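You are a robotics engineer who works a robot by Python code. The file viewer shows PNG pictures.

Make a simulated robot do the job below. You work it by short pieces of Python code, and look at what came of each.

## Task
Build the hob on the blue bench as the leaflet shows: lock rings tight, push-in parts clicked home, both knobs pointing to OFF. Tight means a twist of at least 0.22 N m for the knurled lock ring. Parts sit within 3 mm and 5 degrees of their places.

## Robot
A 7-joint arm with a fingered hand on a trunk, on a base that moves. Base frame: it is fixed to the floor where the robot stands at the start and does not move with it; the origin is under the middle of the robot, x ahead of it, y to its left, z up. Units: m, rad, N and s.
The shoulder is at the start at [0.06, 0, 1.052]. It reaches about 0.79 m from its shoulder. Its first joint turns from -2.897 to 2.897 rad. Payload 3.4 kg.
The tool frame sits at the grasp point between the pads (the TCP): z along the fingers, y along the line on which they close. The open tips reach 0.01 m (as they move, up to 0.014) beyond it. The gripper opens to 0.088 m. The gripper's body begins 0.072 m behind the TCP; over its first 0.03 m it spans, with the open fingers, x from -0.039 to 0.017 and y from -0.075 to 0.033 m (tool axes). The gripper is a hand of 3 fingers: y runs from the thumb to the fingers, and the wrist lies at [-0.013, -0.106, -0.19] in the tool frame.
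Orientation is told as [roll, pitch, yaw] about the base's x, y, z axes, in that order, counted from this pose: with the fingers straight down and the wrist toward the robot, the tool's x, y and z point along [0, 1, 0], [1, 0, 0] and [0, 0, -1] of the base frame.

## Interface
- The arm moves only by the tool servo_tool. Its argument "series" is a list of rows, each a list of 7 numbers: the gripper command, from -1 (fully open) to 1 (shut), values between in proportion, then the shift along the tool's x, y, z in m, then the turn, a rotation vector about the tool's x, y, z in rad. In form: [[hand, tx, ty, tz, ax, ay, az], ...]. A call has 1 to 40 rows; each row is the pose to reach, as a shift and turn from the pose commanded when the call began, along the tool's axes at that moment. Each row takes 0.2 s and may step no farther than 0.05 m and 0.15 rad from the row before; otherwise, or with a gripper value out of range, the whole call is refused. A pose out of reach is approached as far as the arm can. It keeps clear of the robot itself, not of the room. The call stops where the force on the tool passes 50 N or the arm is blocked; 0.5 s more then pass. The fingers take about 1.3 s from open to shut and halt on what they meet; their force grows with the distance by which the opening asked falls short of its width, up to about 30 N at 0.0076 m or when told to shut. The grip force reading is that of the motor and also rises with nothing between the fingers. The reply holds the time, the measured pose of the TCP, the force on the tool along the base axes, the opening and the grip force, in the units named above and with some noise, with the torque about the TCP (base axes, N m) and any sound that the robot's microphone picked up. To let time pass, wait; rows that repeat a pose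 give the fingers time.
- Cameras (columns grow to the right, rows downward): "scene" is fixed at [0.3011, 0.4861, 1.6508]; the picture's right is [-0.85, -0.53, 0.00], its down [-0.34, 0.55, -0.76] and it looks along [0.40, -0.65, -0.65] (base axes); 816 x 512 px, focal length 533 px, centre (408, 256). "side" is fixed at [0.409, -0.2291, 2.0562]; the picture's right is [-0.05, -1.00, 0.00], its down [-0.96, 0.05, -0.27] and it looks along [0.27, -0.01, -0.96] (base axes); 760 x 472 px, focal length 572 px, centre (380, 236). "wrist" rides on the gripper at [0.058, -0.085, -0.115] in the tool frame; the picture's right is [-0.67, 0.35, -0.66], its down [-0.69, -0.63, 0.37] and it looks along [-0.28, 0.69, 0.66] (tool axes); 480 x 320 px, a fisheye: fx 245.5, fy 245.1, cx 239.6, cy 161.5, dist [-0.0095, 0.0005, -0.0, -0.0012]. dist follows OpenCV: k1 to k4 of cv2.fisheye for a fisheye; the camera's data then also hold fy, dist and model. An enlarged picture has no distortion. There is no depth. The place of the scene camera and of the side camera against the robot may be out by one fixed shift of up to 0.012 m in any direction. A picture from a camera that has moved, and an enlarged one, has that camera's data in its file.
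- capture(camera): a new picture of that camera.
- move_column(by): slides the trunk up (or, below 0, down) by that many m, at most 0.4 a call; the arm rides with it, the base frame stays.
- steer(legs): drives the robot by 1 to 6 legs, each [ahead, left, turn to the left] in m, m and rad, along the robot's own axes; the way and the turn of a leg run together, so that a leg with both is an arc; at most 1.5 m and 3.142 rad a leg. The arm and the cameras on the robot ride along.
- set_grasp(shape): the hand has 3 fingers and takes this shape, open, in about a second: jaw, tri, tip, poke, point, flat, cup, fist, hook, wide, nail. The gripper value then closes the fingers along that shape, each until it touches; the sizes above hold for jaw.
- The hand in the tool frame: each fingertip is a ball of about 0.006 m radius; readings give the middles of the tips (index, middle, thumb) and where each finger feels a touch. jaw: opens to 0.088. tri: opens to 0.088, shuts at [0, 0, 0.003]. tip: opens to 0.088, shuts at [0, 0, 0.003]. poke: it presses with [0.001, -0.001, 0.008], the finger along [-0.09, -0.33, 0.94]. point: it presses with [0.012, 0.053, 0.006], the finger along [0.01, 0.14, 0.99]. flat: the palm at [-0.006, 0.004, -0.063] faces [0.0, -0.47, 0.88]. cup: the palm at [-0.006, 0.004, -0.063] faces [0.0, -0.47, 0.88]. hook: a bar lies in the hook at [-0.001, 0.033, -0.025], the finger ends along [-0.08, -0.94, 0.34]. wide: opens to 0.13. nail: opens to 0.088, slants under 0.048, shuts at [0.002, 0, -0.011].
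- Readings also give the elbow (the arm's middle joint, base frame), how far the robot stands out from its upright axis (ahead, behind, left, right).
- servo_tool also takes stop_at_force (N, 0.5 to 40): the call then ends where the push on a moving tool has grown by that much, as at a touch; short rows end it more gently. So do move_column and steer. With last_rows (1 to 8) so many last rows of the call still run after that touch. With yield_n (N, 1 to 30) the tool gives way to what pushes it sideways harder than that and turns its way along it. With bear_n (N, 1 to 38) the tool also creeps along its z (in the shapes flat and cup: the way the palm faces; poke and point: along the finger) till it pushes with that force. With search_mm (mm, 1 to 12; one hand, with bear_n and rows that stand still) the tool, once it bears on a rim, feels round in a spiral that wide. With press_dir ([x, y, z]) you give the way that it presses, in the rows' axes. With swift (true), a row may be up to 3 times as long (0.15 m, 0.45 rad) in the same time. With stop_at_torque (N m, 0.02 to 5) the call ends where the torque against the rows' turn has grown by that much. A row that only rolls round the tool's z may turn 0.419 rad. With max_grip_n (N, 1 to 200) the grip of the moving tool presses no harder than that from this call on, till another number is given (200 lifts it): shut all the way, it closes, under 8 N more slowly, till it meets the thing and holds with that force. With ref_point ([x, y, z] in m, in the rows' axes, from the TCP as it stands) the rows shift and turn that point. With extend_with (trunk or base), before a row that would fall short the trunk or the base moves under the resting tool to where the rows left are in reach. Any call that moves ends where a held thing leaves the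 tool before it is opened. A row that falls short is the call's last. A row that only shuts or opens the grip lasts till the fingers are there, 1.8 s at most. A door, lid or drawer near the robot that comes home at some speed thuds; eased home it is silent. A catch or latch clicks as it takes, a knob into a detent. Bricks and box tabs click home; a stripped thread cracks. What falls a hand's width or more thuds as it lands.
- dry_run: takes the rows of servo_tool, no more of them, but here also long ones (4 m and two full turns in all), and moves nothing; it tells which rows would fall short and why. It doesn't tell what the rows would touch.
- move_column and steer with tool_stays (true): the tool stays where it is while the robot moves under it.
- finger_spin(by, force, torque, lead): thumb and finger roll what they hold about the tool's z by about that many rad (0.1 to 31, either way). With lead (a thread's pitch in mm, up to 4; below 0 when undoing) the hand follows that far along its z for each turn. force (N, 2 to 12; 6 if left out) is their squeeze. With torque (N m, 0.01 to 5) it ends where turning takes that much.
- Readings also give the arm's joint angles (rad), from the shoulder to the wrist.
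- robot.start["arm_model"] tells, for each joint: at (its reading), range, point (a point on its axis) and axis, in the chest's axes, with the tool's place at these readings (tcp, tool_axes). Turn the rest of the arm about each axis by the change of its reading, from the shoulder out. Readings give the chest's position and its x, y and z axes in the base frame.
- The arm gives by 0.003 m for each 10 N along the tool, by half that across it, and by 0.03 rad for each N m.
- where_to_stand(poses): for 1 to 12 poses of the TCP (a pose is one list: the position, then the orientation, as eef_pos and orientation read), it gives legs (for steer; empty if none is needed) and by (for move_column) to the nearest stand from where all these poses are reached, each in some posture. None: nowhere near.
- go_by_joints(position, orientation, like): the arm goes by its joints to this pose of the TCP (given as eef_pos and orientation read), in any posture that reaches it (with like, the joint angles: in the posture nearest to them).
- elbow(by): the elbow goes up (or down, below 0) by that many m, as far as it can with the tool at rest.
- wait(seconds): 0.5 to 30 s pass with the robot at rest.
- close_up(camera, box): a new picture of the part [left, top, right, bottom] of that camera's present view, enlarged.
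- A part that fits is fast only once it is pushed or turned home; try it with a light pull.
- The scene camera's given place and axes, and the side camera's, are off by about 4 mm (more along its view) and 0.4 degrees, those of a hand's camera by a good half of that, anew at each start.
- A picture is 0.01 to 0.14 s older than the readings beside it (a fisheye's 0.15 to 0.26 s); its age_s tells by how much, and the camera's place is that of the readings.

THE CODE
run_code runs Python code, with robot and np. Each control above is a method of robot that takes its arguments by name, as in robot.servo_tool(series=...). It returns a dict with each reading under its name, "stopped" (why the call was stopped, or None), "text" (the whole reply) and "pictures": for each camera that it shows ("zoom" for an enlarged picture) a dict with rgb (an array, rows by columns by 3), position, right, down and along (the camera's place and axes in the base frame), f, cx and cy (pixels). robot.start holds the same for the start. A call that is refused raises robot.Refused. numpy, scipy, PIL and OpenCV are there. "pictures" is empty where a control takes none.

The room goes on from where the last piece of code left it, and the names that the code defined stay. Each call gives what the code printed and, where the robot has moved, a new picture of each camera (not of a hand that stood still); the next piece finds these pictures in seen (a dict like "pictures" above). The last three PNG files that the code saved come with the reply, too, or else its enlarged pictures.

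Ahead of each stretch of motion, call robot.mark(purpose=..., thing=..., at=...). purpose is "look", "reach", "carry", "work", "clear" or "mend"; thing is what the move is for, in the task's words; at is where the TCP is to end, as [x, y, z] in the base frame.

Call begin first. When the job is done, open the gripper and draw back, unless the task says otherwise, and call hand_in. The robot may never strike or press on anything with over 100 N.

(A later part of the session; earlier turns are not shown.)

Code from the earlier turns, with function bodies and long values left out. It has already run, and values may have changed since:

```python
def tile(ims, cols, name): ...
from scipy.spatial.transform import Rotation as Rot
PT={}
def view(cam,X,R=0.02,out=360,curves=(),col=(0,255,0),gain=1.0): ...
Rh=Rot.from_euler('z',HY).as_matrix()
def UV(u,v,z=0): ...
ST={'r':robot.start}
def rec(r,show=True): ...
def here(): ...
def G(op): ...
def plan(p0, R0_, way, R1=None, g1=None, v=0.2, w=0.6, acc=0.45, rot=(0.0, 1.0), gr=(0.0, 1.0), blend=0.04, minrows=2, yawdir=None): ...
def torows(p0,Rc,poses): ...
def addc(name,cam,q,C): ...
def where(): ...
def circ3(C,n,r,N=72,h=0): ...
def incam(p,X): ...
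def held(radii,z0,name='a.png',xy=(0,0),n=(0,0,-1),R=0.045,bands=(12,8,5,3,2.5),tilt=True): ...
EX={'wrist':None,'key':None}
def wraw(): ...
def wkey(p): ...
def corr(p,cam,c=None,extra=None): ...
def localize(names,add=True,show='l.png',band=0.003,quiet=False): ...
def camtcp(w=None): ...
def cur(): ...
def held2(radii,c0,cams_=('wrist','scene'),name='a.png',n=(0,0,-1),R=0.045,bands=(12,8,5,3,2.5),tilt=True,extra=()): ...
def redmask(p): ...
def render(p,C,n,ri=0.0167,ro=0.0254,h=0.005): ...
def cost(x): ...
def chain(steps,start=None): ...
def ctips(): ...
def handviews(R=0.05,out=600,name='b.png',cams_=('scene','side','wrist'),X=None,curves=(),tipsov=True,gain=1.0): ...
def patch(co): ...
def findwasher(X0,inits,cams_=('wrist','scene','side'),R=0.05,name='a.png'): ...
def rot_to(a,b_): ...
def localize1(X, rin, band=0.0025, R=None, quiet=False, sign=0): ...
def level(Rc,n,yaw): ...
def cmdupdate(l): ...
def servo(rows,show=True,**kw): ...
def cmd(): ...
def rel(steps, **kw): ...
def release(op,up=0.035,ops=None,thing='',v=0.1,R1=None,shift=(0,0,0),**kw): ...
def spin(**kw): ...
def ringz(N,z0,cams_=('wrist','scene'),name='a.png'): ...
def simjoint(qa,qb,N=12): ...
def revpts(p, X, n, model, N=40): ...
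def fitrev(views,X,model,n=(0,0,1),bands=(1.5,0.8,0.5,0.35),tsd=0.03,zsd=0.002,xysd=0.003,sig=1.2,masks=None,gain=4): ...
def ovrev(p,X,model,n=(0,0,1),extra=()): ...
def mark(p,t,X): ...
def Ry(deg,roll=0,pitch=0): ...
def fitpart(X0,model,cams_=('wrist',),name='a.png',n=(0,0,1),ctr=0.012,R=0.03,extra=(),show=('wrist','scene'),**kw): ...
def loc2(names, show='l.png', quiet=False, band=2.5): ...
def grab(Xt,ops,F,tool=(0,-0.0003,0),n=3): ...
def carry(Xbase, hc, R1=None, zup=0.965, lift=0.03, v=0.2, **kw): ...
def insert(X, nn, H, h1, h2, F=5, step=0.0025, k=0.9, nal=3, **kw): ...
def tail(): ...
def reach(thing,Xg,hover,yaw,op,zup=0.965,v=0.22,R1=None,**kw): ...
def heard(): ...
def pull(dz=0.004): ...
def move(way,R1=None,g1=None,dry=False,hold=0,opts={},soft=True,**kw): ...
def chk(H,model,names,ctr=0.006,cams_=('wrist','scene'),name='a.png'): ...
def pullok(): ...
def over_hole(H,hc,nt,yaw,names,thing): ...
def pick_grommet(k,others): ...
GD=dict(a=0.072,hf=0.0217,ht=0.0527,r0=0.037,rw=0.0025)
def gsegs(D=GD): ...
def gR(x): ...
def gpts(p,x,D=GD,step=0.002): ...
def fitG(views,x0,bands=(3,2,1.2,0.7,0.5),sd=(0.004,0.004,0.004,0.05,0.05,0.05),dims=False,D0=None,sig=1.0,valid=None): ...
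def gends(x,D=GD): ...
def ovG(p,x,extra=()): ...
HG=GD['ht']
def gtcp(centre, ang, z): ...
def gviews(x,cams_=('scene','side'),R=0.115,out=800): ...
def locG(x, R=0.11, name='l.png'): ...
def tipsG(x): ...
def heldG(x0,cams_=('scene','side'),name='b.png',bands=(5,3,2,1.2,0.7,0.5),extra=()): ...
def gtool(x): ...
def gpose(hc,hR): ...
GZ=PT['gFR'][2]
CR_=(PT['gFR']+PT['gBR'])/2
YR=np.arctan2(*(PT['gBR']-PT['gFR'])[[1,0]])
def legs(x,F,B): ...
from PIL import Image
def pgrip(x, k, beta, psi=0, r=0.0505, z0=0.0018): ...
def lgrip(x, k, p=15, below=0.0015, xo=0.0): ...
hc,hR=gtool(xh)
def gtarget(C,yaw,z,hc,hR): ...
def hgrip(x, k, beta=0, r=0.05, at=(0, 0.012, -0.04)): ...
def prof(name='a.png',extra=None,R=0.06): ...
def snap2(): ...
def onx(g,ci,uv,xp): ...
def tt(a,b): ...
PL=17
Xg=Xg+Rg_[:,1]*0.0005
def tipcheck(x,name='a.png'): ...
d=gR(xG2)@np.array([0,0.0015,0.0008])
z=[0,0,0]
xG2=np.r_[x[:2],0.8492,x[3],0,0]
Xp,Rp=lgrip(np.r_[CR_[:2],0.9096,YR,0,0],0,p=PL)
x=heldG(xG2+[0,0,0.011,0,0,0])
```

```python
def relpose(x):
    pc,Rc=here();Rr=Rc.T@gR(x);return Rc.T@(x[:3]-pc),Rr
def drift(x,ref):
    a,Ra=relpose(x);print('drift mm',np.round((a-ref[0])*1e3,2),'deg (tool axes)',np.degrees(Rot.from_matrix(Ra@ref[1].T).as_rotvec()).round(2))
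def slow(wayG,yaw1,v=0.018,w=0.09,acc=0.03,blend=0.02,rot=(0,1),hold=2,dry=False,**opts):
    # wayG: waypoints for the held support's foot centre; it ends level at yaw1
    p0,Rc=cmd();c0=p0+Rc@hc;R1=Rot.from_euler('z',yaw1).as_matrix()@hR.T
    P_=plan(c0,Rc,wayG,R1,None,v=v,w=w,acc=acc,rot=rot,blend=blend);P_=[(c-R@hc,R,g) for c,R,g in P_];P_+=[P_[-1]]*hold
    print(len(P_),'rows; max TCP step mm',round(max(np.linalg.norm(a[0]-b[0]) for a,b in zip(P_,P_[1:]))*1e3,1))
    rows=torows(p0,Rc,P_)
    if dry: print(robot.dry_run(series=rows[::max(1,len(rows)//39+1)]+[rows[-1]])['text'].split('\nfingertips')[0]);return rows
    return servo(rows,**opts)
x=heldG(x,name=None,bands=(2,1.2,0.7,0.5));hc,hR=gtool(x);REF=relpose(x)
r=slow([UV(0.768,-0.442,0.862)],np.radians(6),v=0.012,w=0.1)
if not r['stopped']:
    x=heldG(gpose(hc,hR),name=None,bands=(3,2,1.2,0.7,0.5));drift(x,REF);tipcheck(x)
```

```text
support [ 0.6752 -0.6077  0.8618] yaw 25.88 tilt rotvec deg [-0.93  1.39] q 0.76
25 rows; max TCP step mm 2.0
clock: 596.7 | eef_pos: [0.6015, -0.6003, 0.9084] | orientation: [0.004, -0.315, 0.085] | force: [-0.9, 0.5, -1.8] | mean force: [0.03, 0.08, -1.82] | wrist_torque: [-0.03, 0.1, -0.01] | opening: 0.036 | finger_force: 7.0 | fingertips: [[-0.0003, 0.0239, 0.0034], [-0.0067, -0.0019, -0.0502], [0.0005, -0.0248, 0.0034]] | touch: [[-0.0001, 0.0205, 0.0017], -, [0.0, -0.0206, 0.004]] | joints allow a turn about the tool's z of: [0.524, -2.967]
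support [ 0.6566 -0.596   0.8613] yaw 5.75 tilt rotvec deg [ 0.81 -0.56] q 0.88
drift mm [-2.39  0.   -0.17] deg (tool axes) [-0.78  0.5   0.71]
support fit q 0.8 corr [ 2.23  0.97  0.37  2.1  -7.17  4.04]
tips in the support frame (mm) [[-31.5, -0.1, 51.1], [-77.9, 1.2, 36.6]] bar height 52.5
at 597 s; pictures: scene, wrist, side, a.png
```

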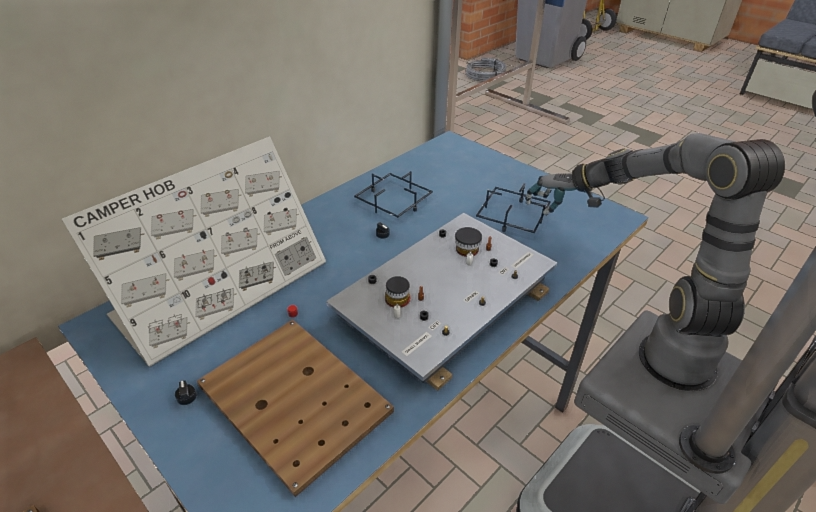

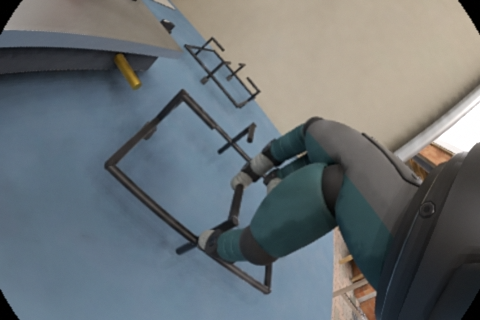

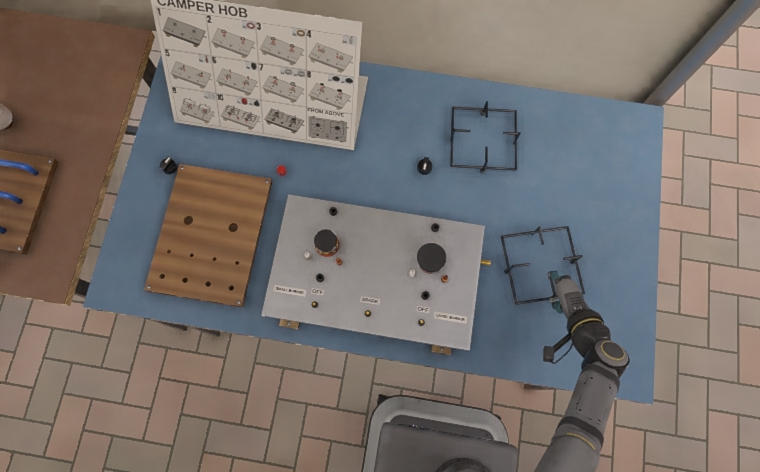

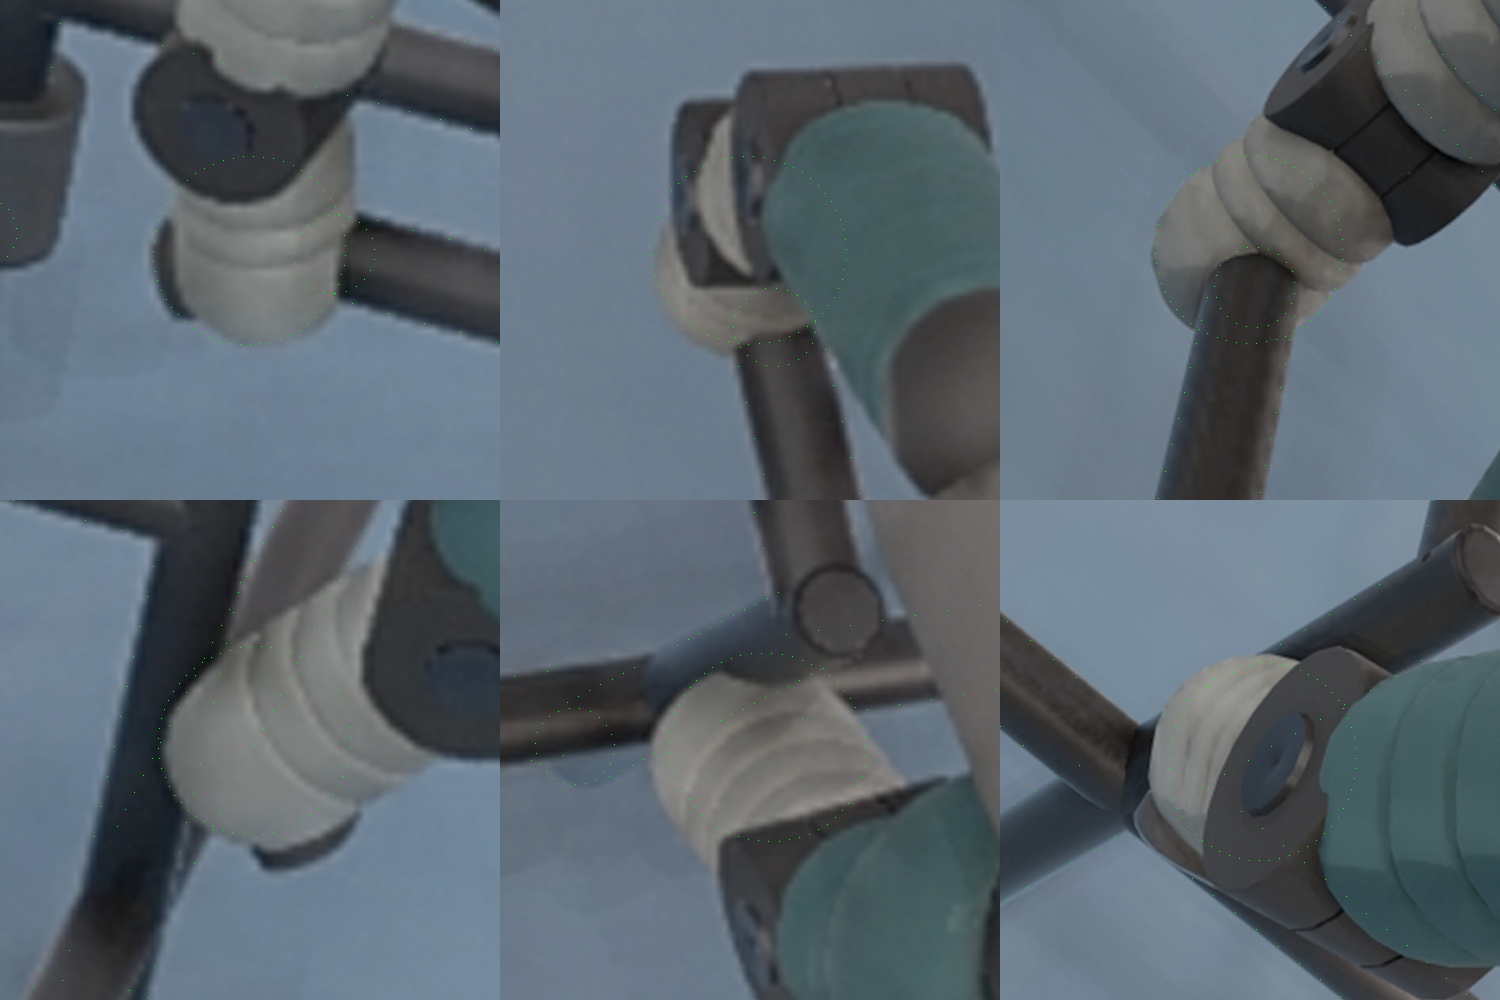

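```python
def wz(): return [robot.close_up(camera='wrist',box=b)['pictures']['zoom']['rgb'] for b in ([175,205,265,265],[200,150,290,210])]
def wrel():
    # support pose in the tool frame from the hand camera alone
    EX['key']=None;x_=gpose(hc,hR);locG(x_,name=None);pc,Rc=camtcp();Rg=gR(x_)
    f=lambda v:np.round(Rc.T@(x_[:3]+Rg@np.array(v)-pc)*1e3,2)
    print('post at thumb',f([-GD['a'],0,0.037]),'bar end',f([-0.036,0,HG]),'far leg',f([GD['a'],0,0]))
Z0=wz();wrel()
for i in range(2):
    rec(robot.wait(seconds=3));wrel()
Z1=wz()
df=[np.clip(128+2*(a.astype(int)-b.astype(int)),0,255).astype(np.uint8) for a,b in zip(Z1,Z0)]
tile([Z0[0],Z1[0],df[0],Z0[1],Z1[1],df[1]],3,'a.png')
```

```text
support fit q 0.8 corr [  2.26  -1.4   -0.01  -3.4  -11.13 -11.78]
post at thumb [ -0.63 -19.09   4.7 ] bar end [-0.26 20.01  0.66] far leg [  1.08 107.44  83.14]
clock: 599.7 | eef_pos: [0.6015, -0.6002, 0.9085] | orientation: [0.005, -0.316, 0.084] | force: [0.9, -0.4, -2.4] | mean force: [0.0, -0.1, -1.92] | wrist_torque: [-0.03, 0.14, -0.01] | opening: 0.036 | finger_force: 6.9 | fingertips: [[-0.0003, 0.0239, 0.0034], [-0.0067, -0.0019, -0.0502], [-0.0004, -0.0251, 0.0015]] | touch: [[-0.0009, 0.021, 0.002], -, [-0.0005, -0.021, 0.0042]]
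support fit q 0.81 corr [  1.27  -2.79   0.25 -13.56  -4.83  -2.04]
post at thumb [ -1.22 -18.86   4.58] bar end [-0.26 20.23  0.55] far leg [  2.45 107.6   83.06]
clock: 602.7 | eef_pos: [0.6015, -0.6002, 0.9084] | orientation: [0.005, -0.316, 0.084] | force: [0.1, 0.2, -2.4] | mean force: [0.08, -0.13, -1.95] | wrist_torque: [-0.01, 0.12, 0.01] | opening: 0.036 | finger_force: 6.8 | fingertips: [[-0.0003, 0.0239, 0.0034], [-0.0067, -0.0019, -0.0502], [-0.0004, -0.0251, 0.0015]] | touch: [[0.0002, 0.0211, 0.0014], -, [-0.0003, -0.0212, 0.0032]]
support fit q 0.81 corr [  0.94  -3.01   0.3  -14.97  -2.86  -2.44]
post at thumb [ -1.25 -18.87   4.55] bar end [-0.24 20.22  0.53] far leg [  2.75 107.56  83.06]
at 603 s; pictures: scene, wrist, side, a.png
```

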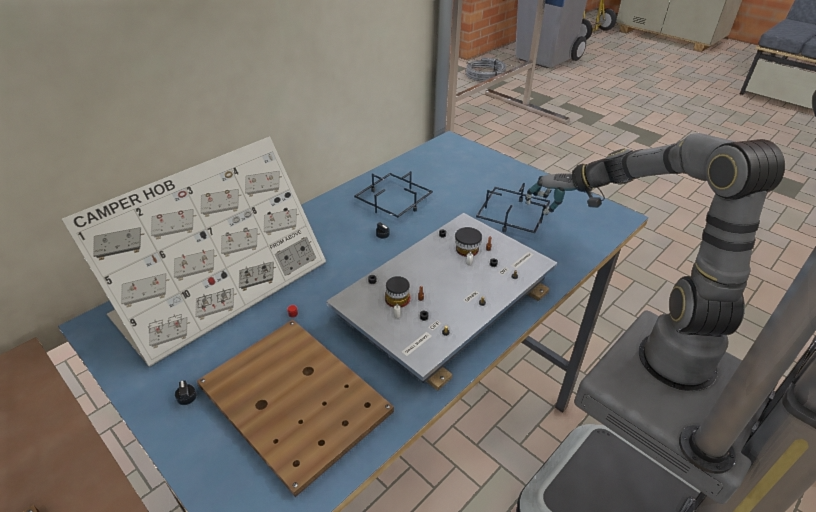

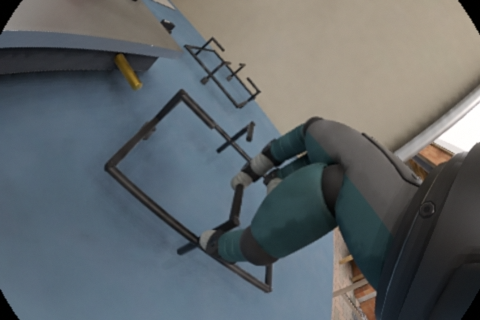

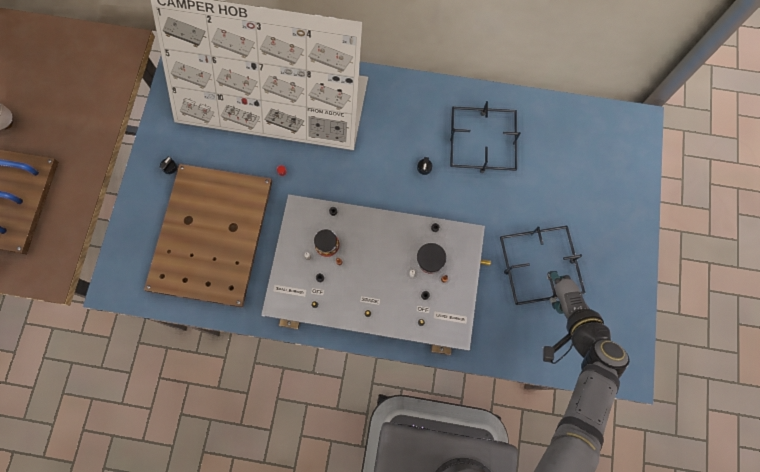

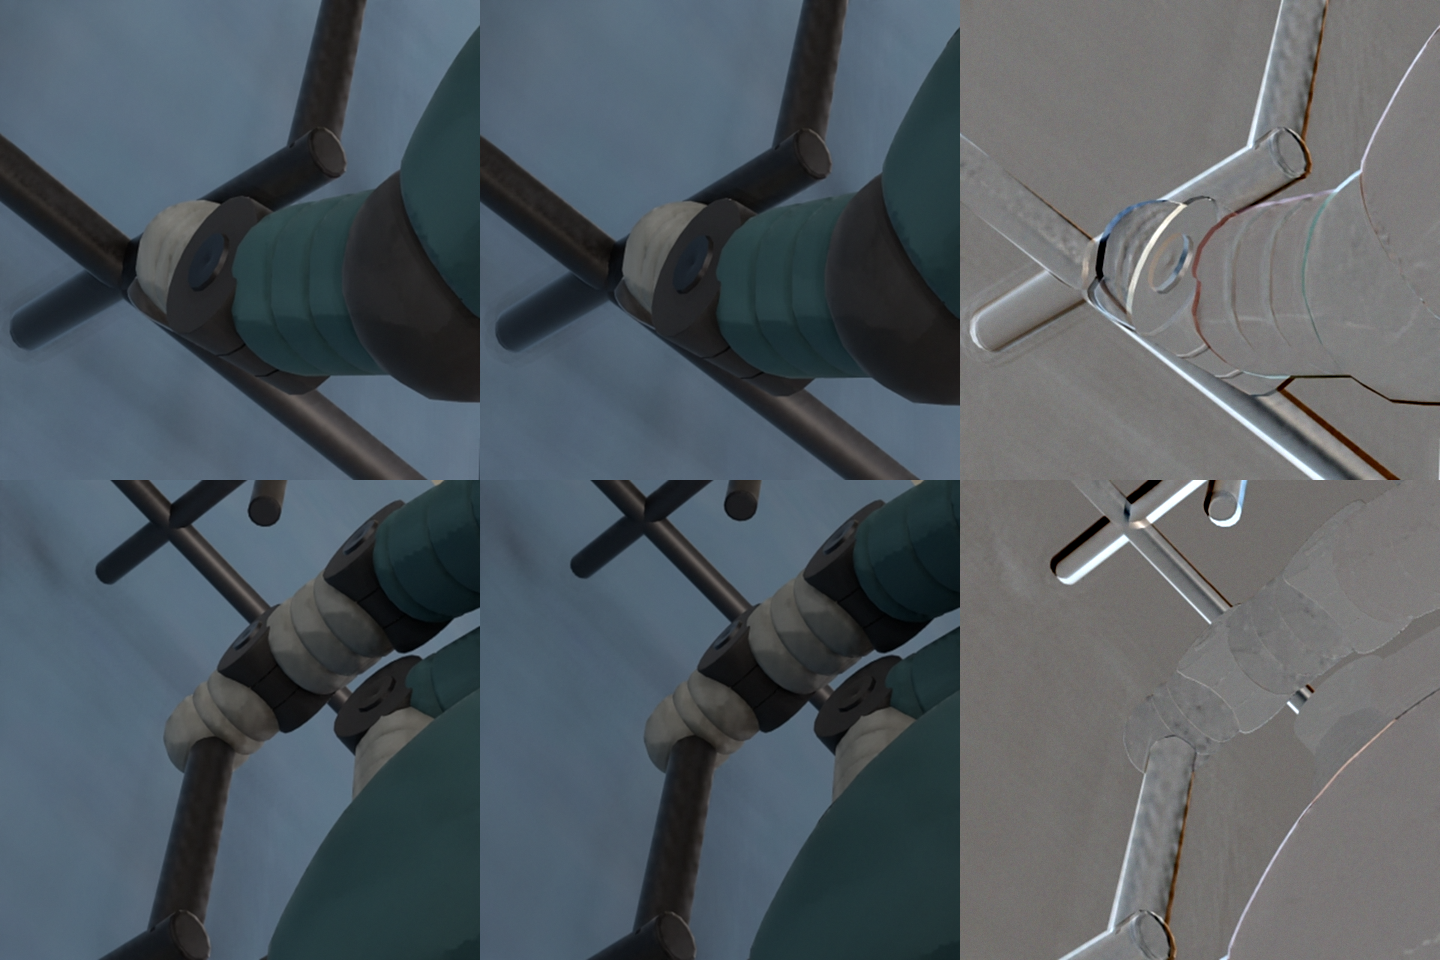

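```python
EX['key']=None
x=heldG(gpose(hc,hR),name=None,bands=(2,1.2,0.7,0.5));hc,hR=gtool(x);REF=relpose(x)
r=slow([UV(0.733,-0.428,0.864)],YR,v=0.016,w=0.15,acc=0.035)
if not r['stopped']:
    x=heldG(gpose(hc,hR),name=None,bands=(3,2,1.2,0.7,0.5));drift(x,REF);wrel();Z2=wz()
    df=[np.clip(128+2*(a.astype(int)-b.astype(int)),0,255).astype(np.uint8) for a,b in zip(Z2,Z1)]
    tile([Z1[0],Z2[0],df[0],Z1[1],Z2[1],df[1]],3,'a.png')
```

```text
support [ 0.6566 -0.5956  0.8616] yaw 6.63 tilt rotvec deg [ 0.29 -0.57] q 0.89
18 rows; max TCP step mm 3.8
clock: 606.4 | eef_pos: [0.5715, -0.5613, 0.9121] | orientation: [0.006, -0.306, -0.253] | force: [-0.8, -0.3, -2.1] | mean force: [0.06, -0.16, -2.21] | wrist_torque: [0.08, 0.13, 0.02] | opening: 0.036 | finger_force: 7.1 | fingertips: [[-0.0003, 0.0239, 0.0034], [-0.0067, -0.0019, -0.0502], [-0.0008, -0.0251, 0.0025]] | touch: [[-0.0003, 0.0209, 0.0018], -, [-0.0011, -0.0209, 0.0041]] | joints allow a turn about the tool's z of: [0.175, -3.665]
support [ 0.6257 -0.5744  0.8641] yaw -13.29 tilt rotvec deg [ 0.08 -0.29] q 0.89
drift mm [0.89 0.64 0.91] deg (tool axes) [-0.25 -0.32  0.56]
support fit q 0.84 corr [  4.04   2.44  -1.16   8.21 -14.65  -6.72]
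post at thumb [ -0.96 -18.88   4.81] bar end [-0.23 20.2   0.69] far leg [  1.28 107.8   82.99]
at 606 s; pictures: scene, wrist, side, a.png
```

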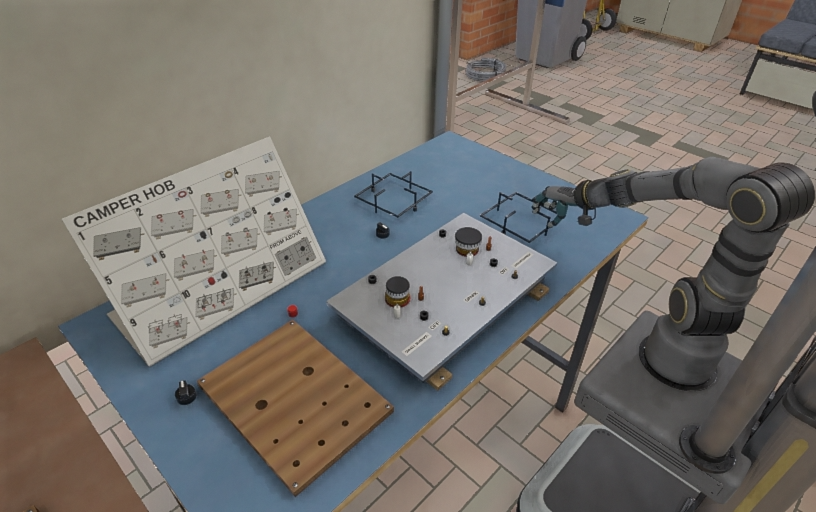

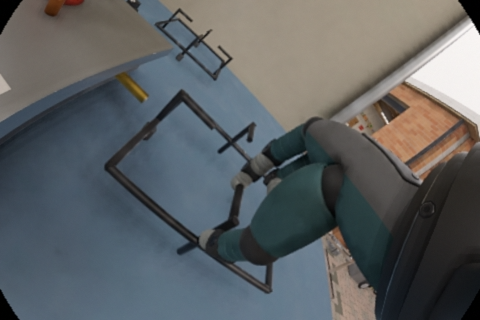

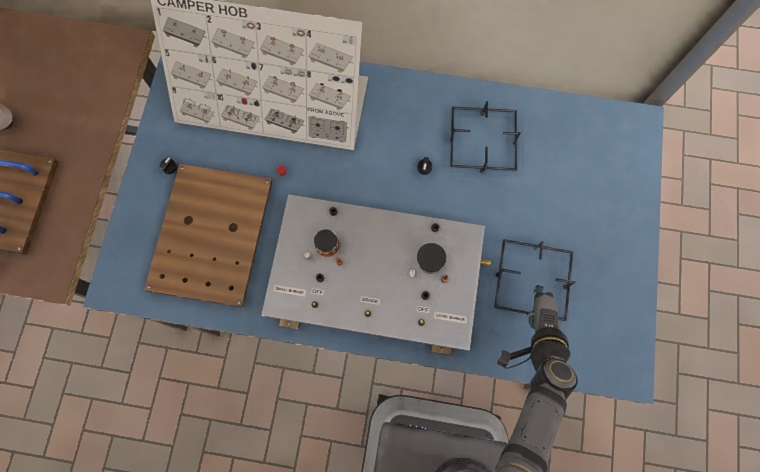

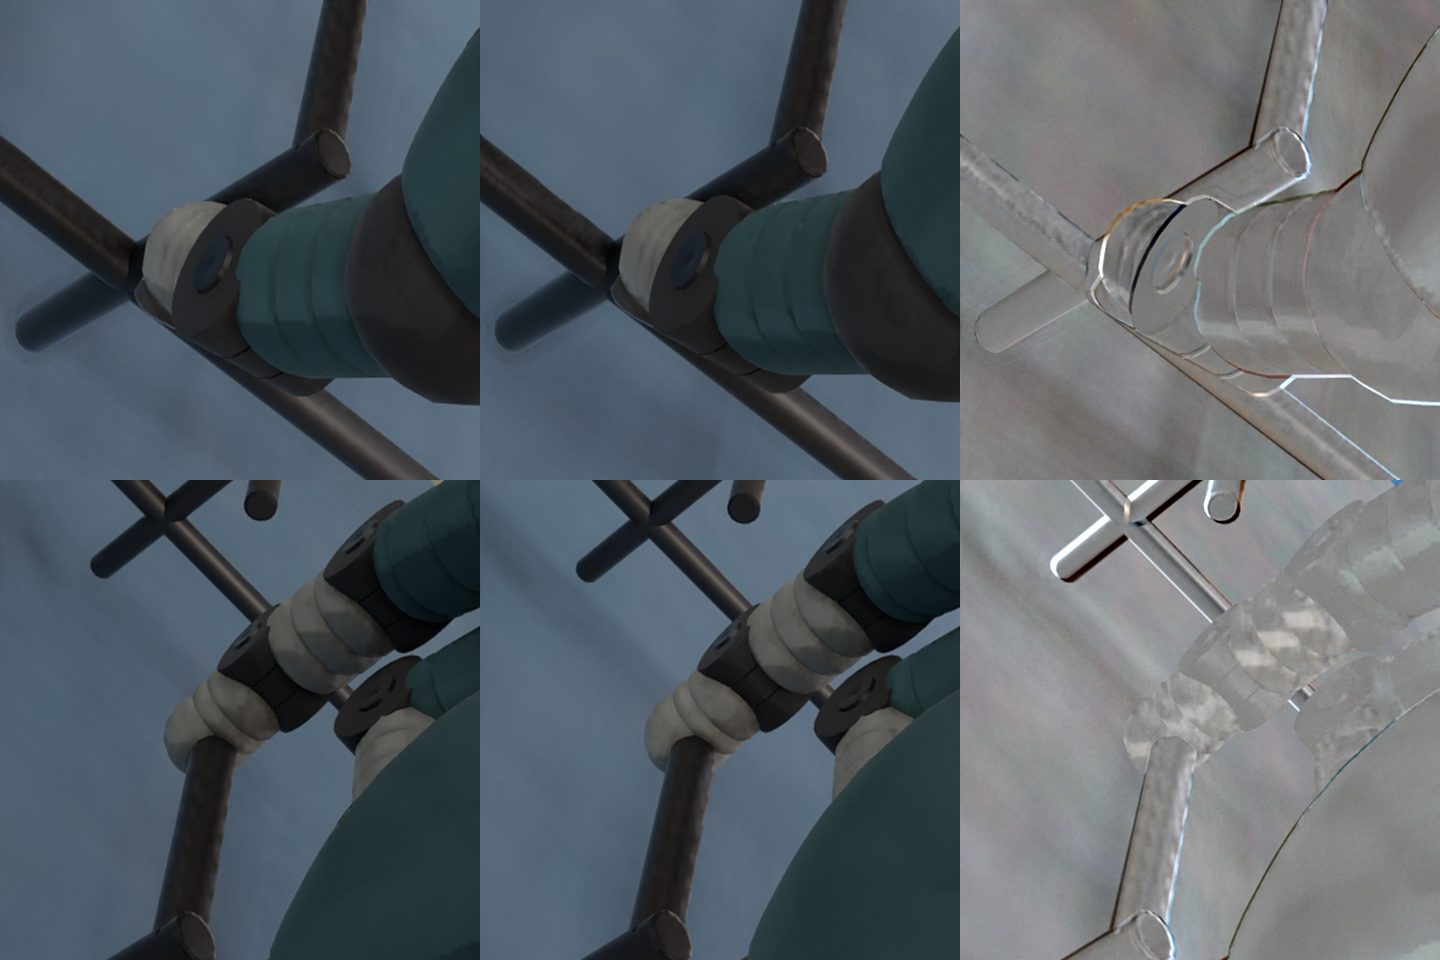

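```python
EX['key']=None;hc,hR=gtool(x)
def check(lbl=''):
    global x,hc,hR
    EX['key']=None;x=heldG(gpose(hc,hR),name=None,bands=(3,2,1.2,0.7,0.5));hc,hR=gtool(x);wrel();EX['key']=None;print('uv',np.round(Rh.T@x[:3],4))
r=slow([UV(0.732,-0.426,0.958),UV(0.732,-0.400,0.958)],YR,v=0.0165,acc=0.035,blend=0.022,hold=1)
if not r['stopped']: check()
```

```text
38 rows; max TCP step mm 3.2
clock: 614.1 | eef_pos: [0.5763, -0.5341, 1.0062] | orientation: [-0.006, -0.303, -0.235] | force: [-0.1, -0.3, -2.5] | wrist_torque: [0.05, 0.12, 0.0] | opening: 0.036 | finger_force: 7.2 | fingertips: [[-0.0003, 0.0239, 0.0034], [-0.0067, -0.0019, -0.0502], [-0.0008, -0.0251, 0.0025]] | touch: [[0.0, 0.0203, 0.0022], -, [-0.0013, -0.0212, 0.0041]] | joints allow a turn about the tool's z of: [3.316, -3.316]
support [ 0.6298 -0.5464  0.958 ] yaw -11.84 tilt rotvec deg [-0.16  0.12] q 0.91
support fit q 0.84 corr [ 1.53  1.15  0.56  3.35 -4.25  0.8 ]
post at thumb [ -1.24 -18.93   4.98] bar end [-0.29 20.16  0.92] far leg [  2.34 107.61  83.34]
uv [ 0.7317 -0.3998  0.958 ]
at 614 s; pictures: scene, wrist, side, 2991_zoom.png, 2993_zoom.png, 2995_zoom.png
```

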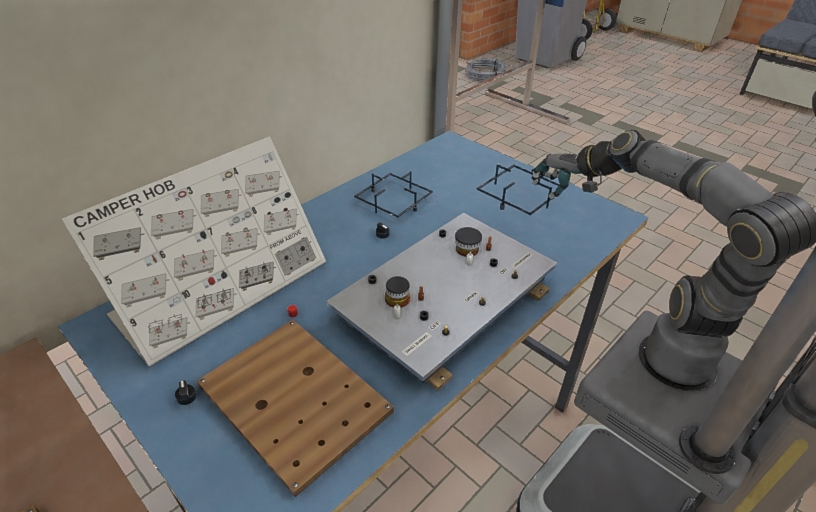

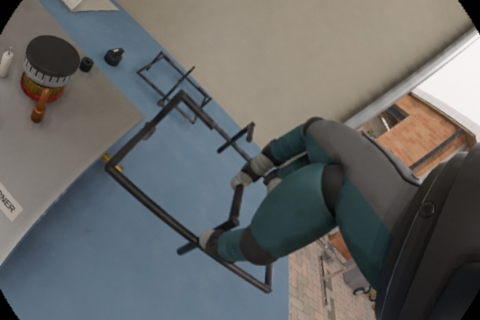

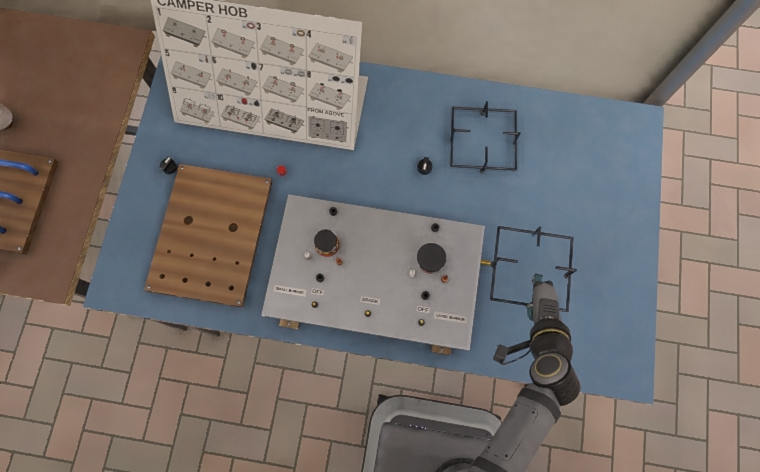

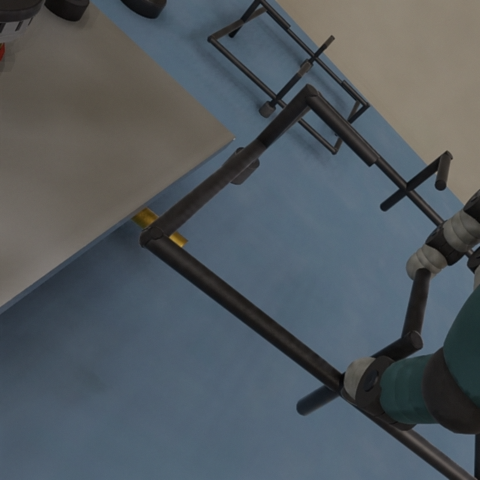

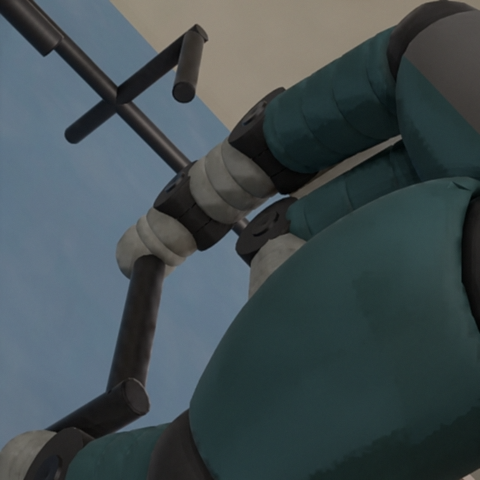

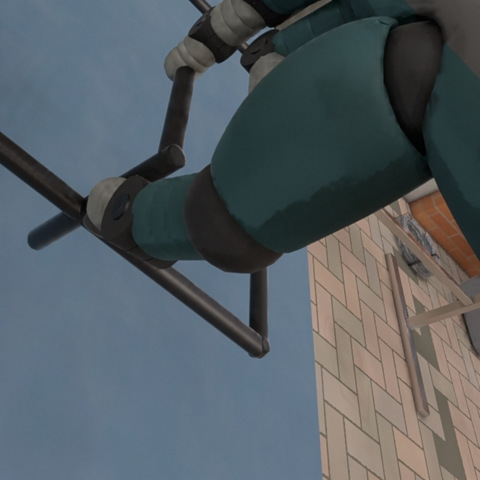

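```python
r=slow([UV(0.731,-0.287,0.958)],YR,v=0.0165,acc=0.035,hold=1)
if not r['stopped']: check()
Image.fromarray(view('scene',x[:3],0.14,900,gain=1.3)['rgb']).save('a.png')
```

```text
38 rows; max TCP step mm 3.3
clock: 622.3 | eef_pos: [0.5993, -0.4218, 1.0055] | orientation: [0.0, -0.307, -0.244] | force: [-0.8, 0.1, -1.6] | wrist_torque: [0.01, 0.07, 0.04] | opening: 0.036 | finger_force: 6.9 | fingertips: [[-0.0003, 0.0239, 0.0034], [-0.0067, -0.0019, -0.0502], [-0.0008, -0.0251, 0.0025]] | touch: [[-0.0002, 0.0204, 0.0014], -, [-0.0016, -0.0201, 0.0036]] | joints allow a turn about the tool's z of: [0.0, -3.316]
support [ 0.6528 -0.4351  0.9583] yaw -12.25 tilt rotvec deg [-0.34  0.03] q 0.88
support fit q 0.79 corr [-1.62 -0.25 -0.08 -2.69  4.81 -8.04]
post at thumb [ -1.33 -18.99   5.02] bar end [-0.26 20.1   0.99] far leg [  3.35 107.47  83.46]
uv [ 0.7305 -0.2862  0.9583]
at 622 s; pictures: scene, wrist, side, a.png
```

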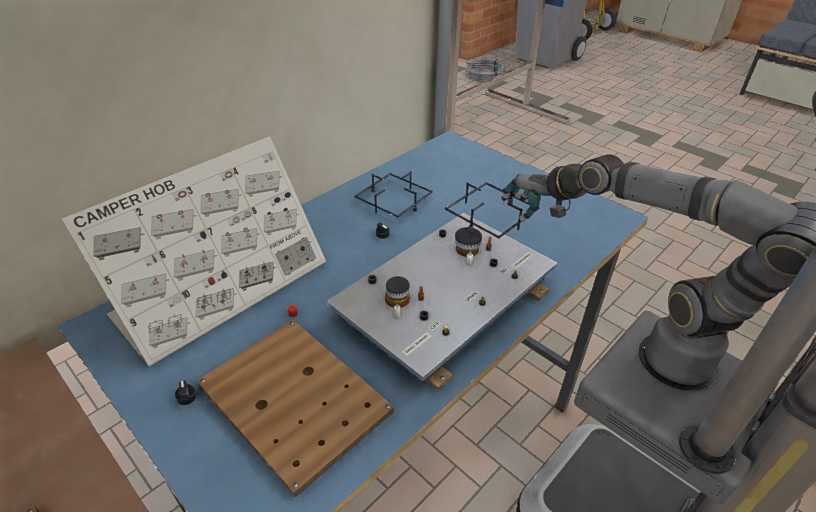

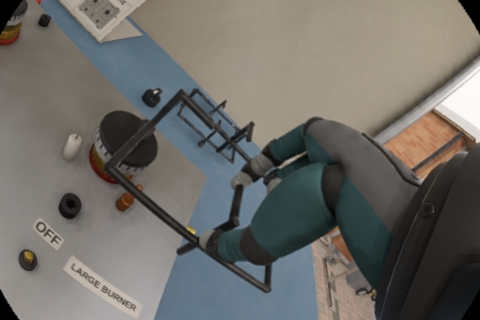

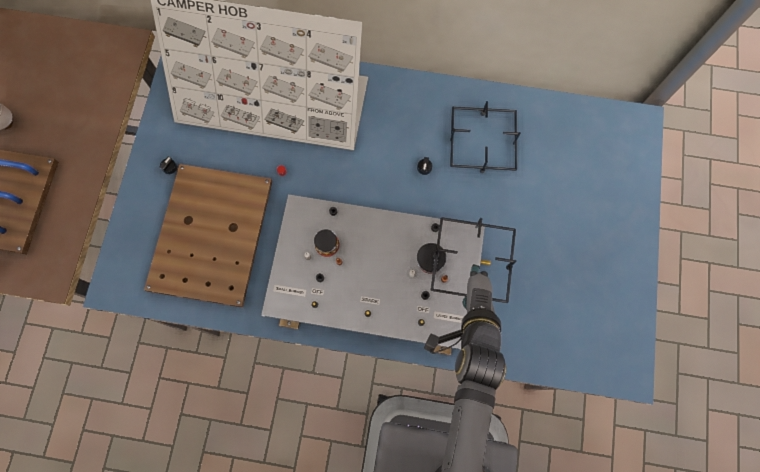

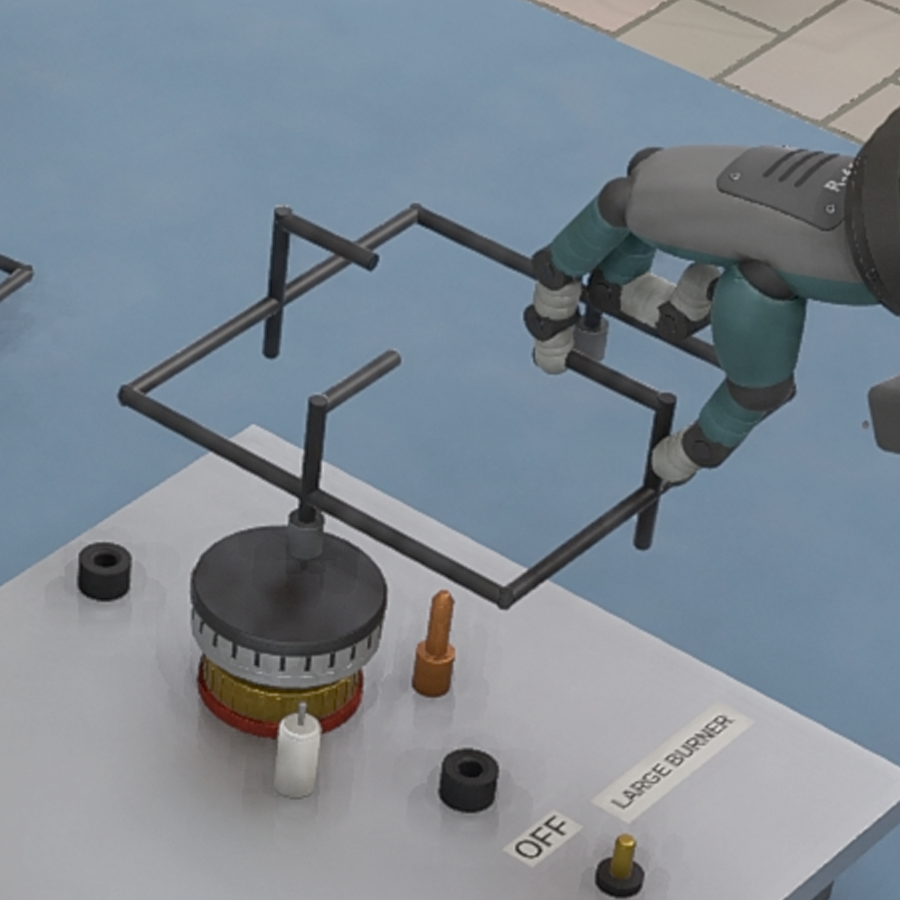

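```python
print(ST['r']['joint angles'])
rows=slow([np.r_[CR_[:2],0.958],np.r_[CR_[:2],0.9096]],YR,v=0.0165,acc=0.035,blend=[(0.022,0.02)],dry=True)
txt=robot.dry_run(series=rows[::2]+[rows[-1]])['text']
if txt.startswith('every row'):
    r=slow([np.r_[CR_[:2],0.958],np.r_[CR_[:2],0.926]],YR,v=0.016,acc=0.035,blend=[(0.022,0.02)],hold=2)
    if not r['stopped']:
        check();legs(x,'gFR','gBR')
        vs=[view(c,np.array(PT[g])+[0,0,0.014],0.02,500,gain=1.5) for g in ('gFR','gBR') for c in ('scene','side','wrist')]
        tile([ovG(p,x) for p in vs],3,'a.png')
else: print(txt)
```

```text
[0.599, -0.524, 0.639, 2.231, 0.454, 0.408, -0.173]
41 rows; max TCP step mm 3.3
every row is in reach
37 rows; max TCP step mm 3.1
clock: 629.8 | eef_pos: [0.6169, -0.3442, 0.9736] | orientation: [0.005, -0.306, -0.252] | force: [0.4, -0.9, -1.7] | mean force: [0.14, 0.15, -2.08] | wrist_torque: [0.06, 0.07, -0.01] | opening: 0.036 | finger_force: 7.4 | fingertips: [[-0.0003, 0.0239, 0.0034], [-0.0067, -0.0019, -0.0502], [-0.0008, -0.0251, 0.0025]] | touch: [[0.0001, 0.0215, 0.0018], -, [-0.0017, -0.0211, 0.0033]] | joints allow a turn about the tool's z of: [0.0, -3.316]
support [ 0.6698 -0.3581  0.9253] yaw -12.69 tilt rotvec deg [-0.24  0.1 ] q 0.93
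support fit q 0.85 corr [-0.2  -0.68  0.19  0.31 -1.14 -1.25]
post at thumb [ -1.56 -19.03   5.08] bar end [-0.33 20.05  1.09] far leg [  2.45 107.35  83.67]
uv [ 0.7307 -0.2073  0.9253]
front leg [ 1.15 -0.14 15.72] back leg [ 1.01 -0.71 15.59] feet [15.35 15.98]
at 630 s; pictures: scene, wrist, side, a.png
```

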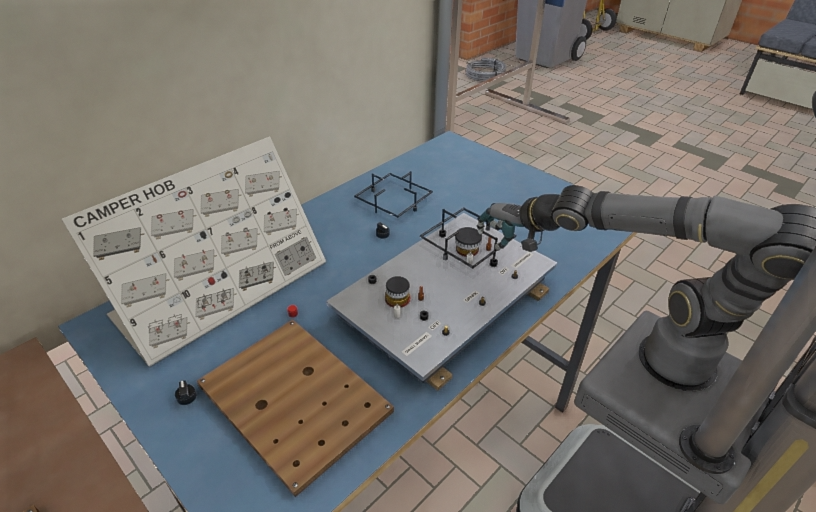

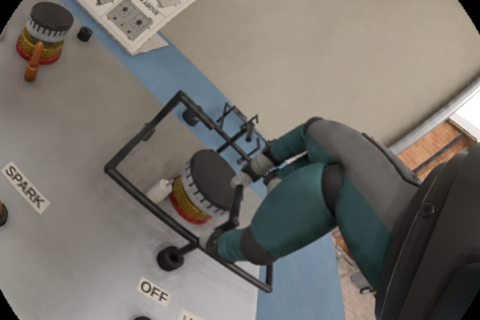

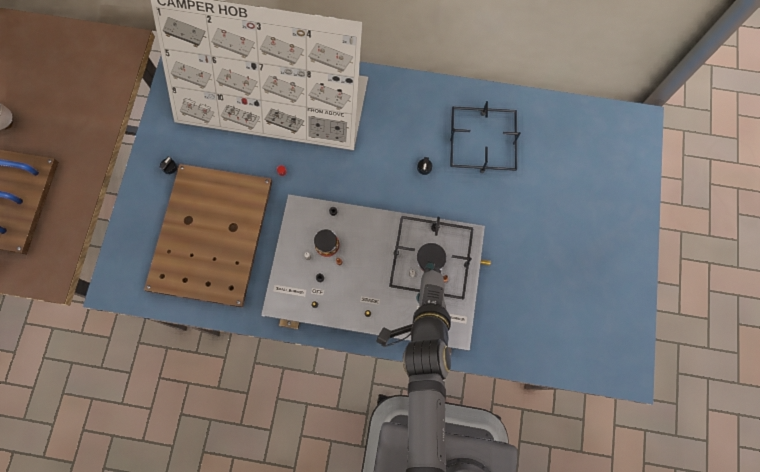

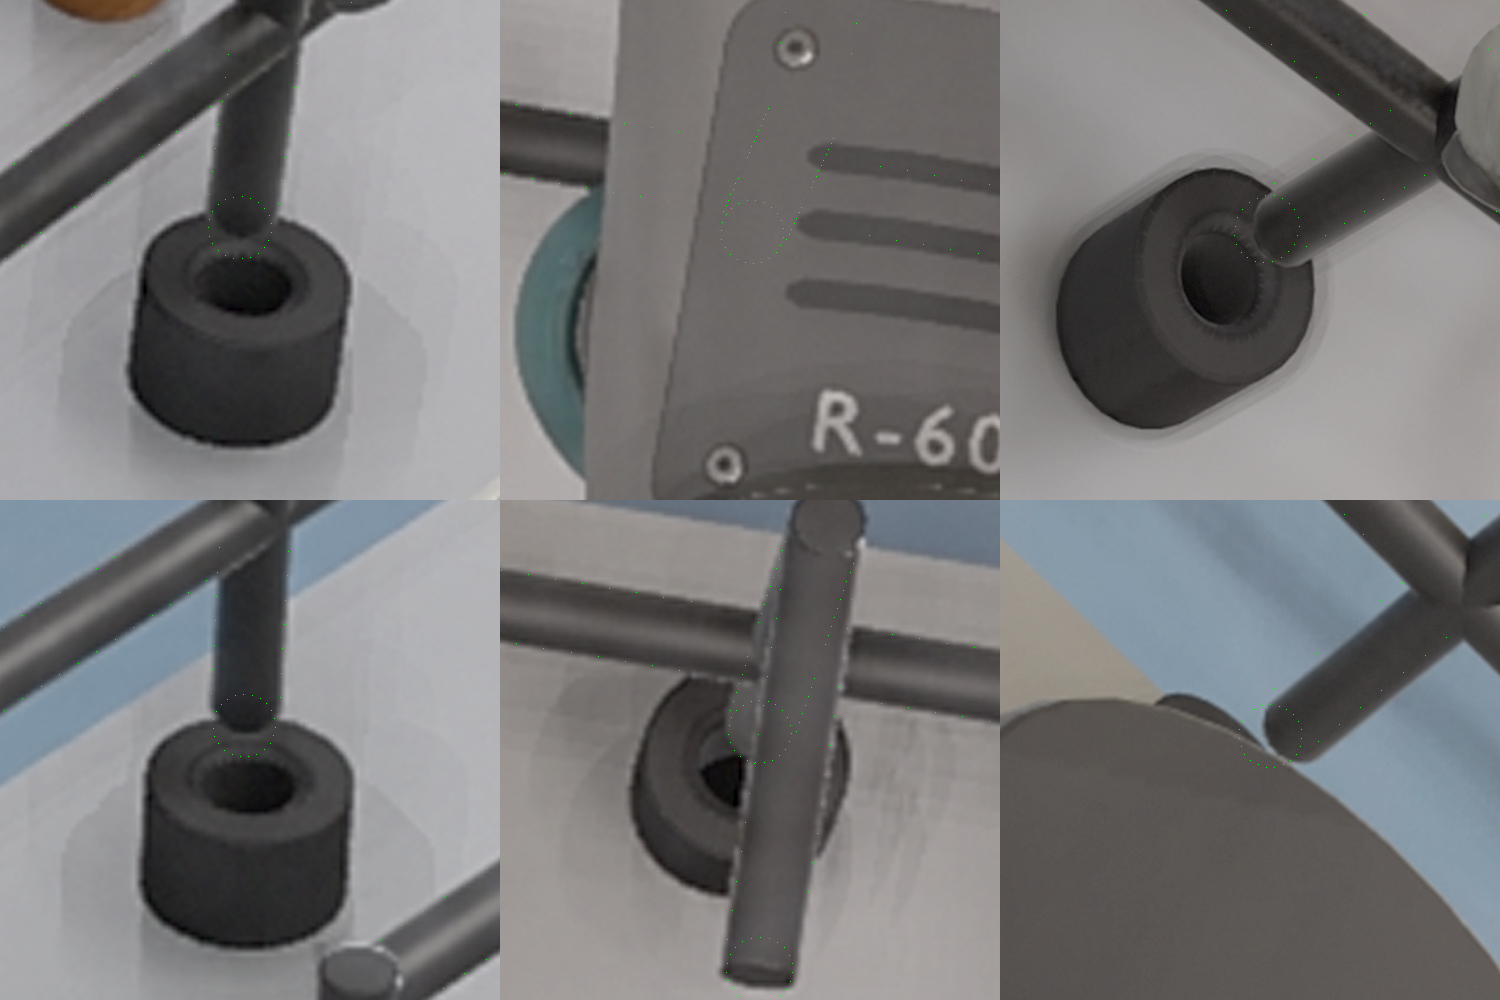

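```python
mark('carry','pan support',here()[0]-[0,0,0.0157])
dxy=np.r_[CR_[:2]-x[:2],0];H=x[2]-GZ
st=[(dxy*0.5+[0,0,-0.0005],None),(dxy+[0,0,-0.0012],None)]+[(dxy+[0,0,-h],None) for h in np.arange(0.0025,H+0.0015,0.0016)]
st+=[st[-1]]*2
r=rel(st,stop_at_force=4);print(r['text'])
x=heldG(np.r_[CR_[:2],gpose(hc,hR)[2],YR,0,0],bands=(4,3,2,1.2,0.7,0.5));legs(x,'gFR','gBR')
vs=[view(c,np.array(PT[g])+[0,0,0.014],0.02,500,gain=1.5) for g in ('gFR','gBR') for c in ('scene','side','wrist')]
tile([ovG(p,x) for p in vs],3,'a.png')
```

```text
clock: 633.4 | eef_pos: [0.6138, -0.3459, 0.9563] | orientation: [0.005, -0.306, -0.252] | force: [-0.3, 0.5, 0.3] | mean force: [0.34, 0.29, -0.8] | wrist_torque: [0.05, 0.08, 0.02] | opening: 0.0362 | finger_force: 7.1 | fingertips: [[-0.0003, 0.0239, 0.0034], [-0.0067, -0.0019, -0.0502], [-0.0003, -0.0245, 0.0015]] | touch: [[0.0001, 0.0217, 0.0019], -, [-0.0014, -0.0205, 0.0042]] | joints allow a turn about the tool's z of: [0.0, -0.349]
clock: 633.4
eef_pos: [0.6138, -0.3459, 0.9563]
orientation: [0.005, -0.306, -0.252]
force: [-0.3, 0.5, 0.3]
mean force: [0.34, 0.29, -0.8]
wrist_torque: [0.05, 0.08, 0.02]
opening: 0.0362
finger_force: 7.1
shape: tip
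fingertips: [[-0.0003, 0.0239, 0.0034], [-0.0067, -0.0019, -0.0502], [-0.0003, -0.0245, 0.0015]]
touch: [[0.0001, 0.0217, 0.0019], -, [-0.0014, -0.0205, 0.0042]]
joint angles: [0.658, -0.483, 1.0, 2.255, -0.016, 0.279, 0.527]
elbow: [0.1589, -0.306, 1.1905]
joints allow a turn about the tool's z of: [0.0, -0.349]
trunk travel left (down, up): [-0.423, 0.167]
robot x, y, heading: [0.1446, -0.392, -0.216]
stands out: [0.484, 0.276, 0.274, 0.272]
chest position: [0.1428, -0.3891, 0.9493]
chest axes: [[0.9764, -0.2161, 0.0008], [0.2161, 0.9764, -0.001], [-0.0006, 0.0011, 1.0]]
support [ 0.668  -0.3579  0.9094] yaw -12.48 tilt rotvec deg [ 0.07 -0.04] q 0.91
front leg [-0.7  -0.22 -0.32] back leg [-0.73 -0.27 -0.28] feet [-0.19 -0.39]
at 633 s; pictures: scene, wrist, side, b.png, a.png
```

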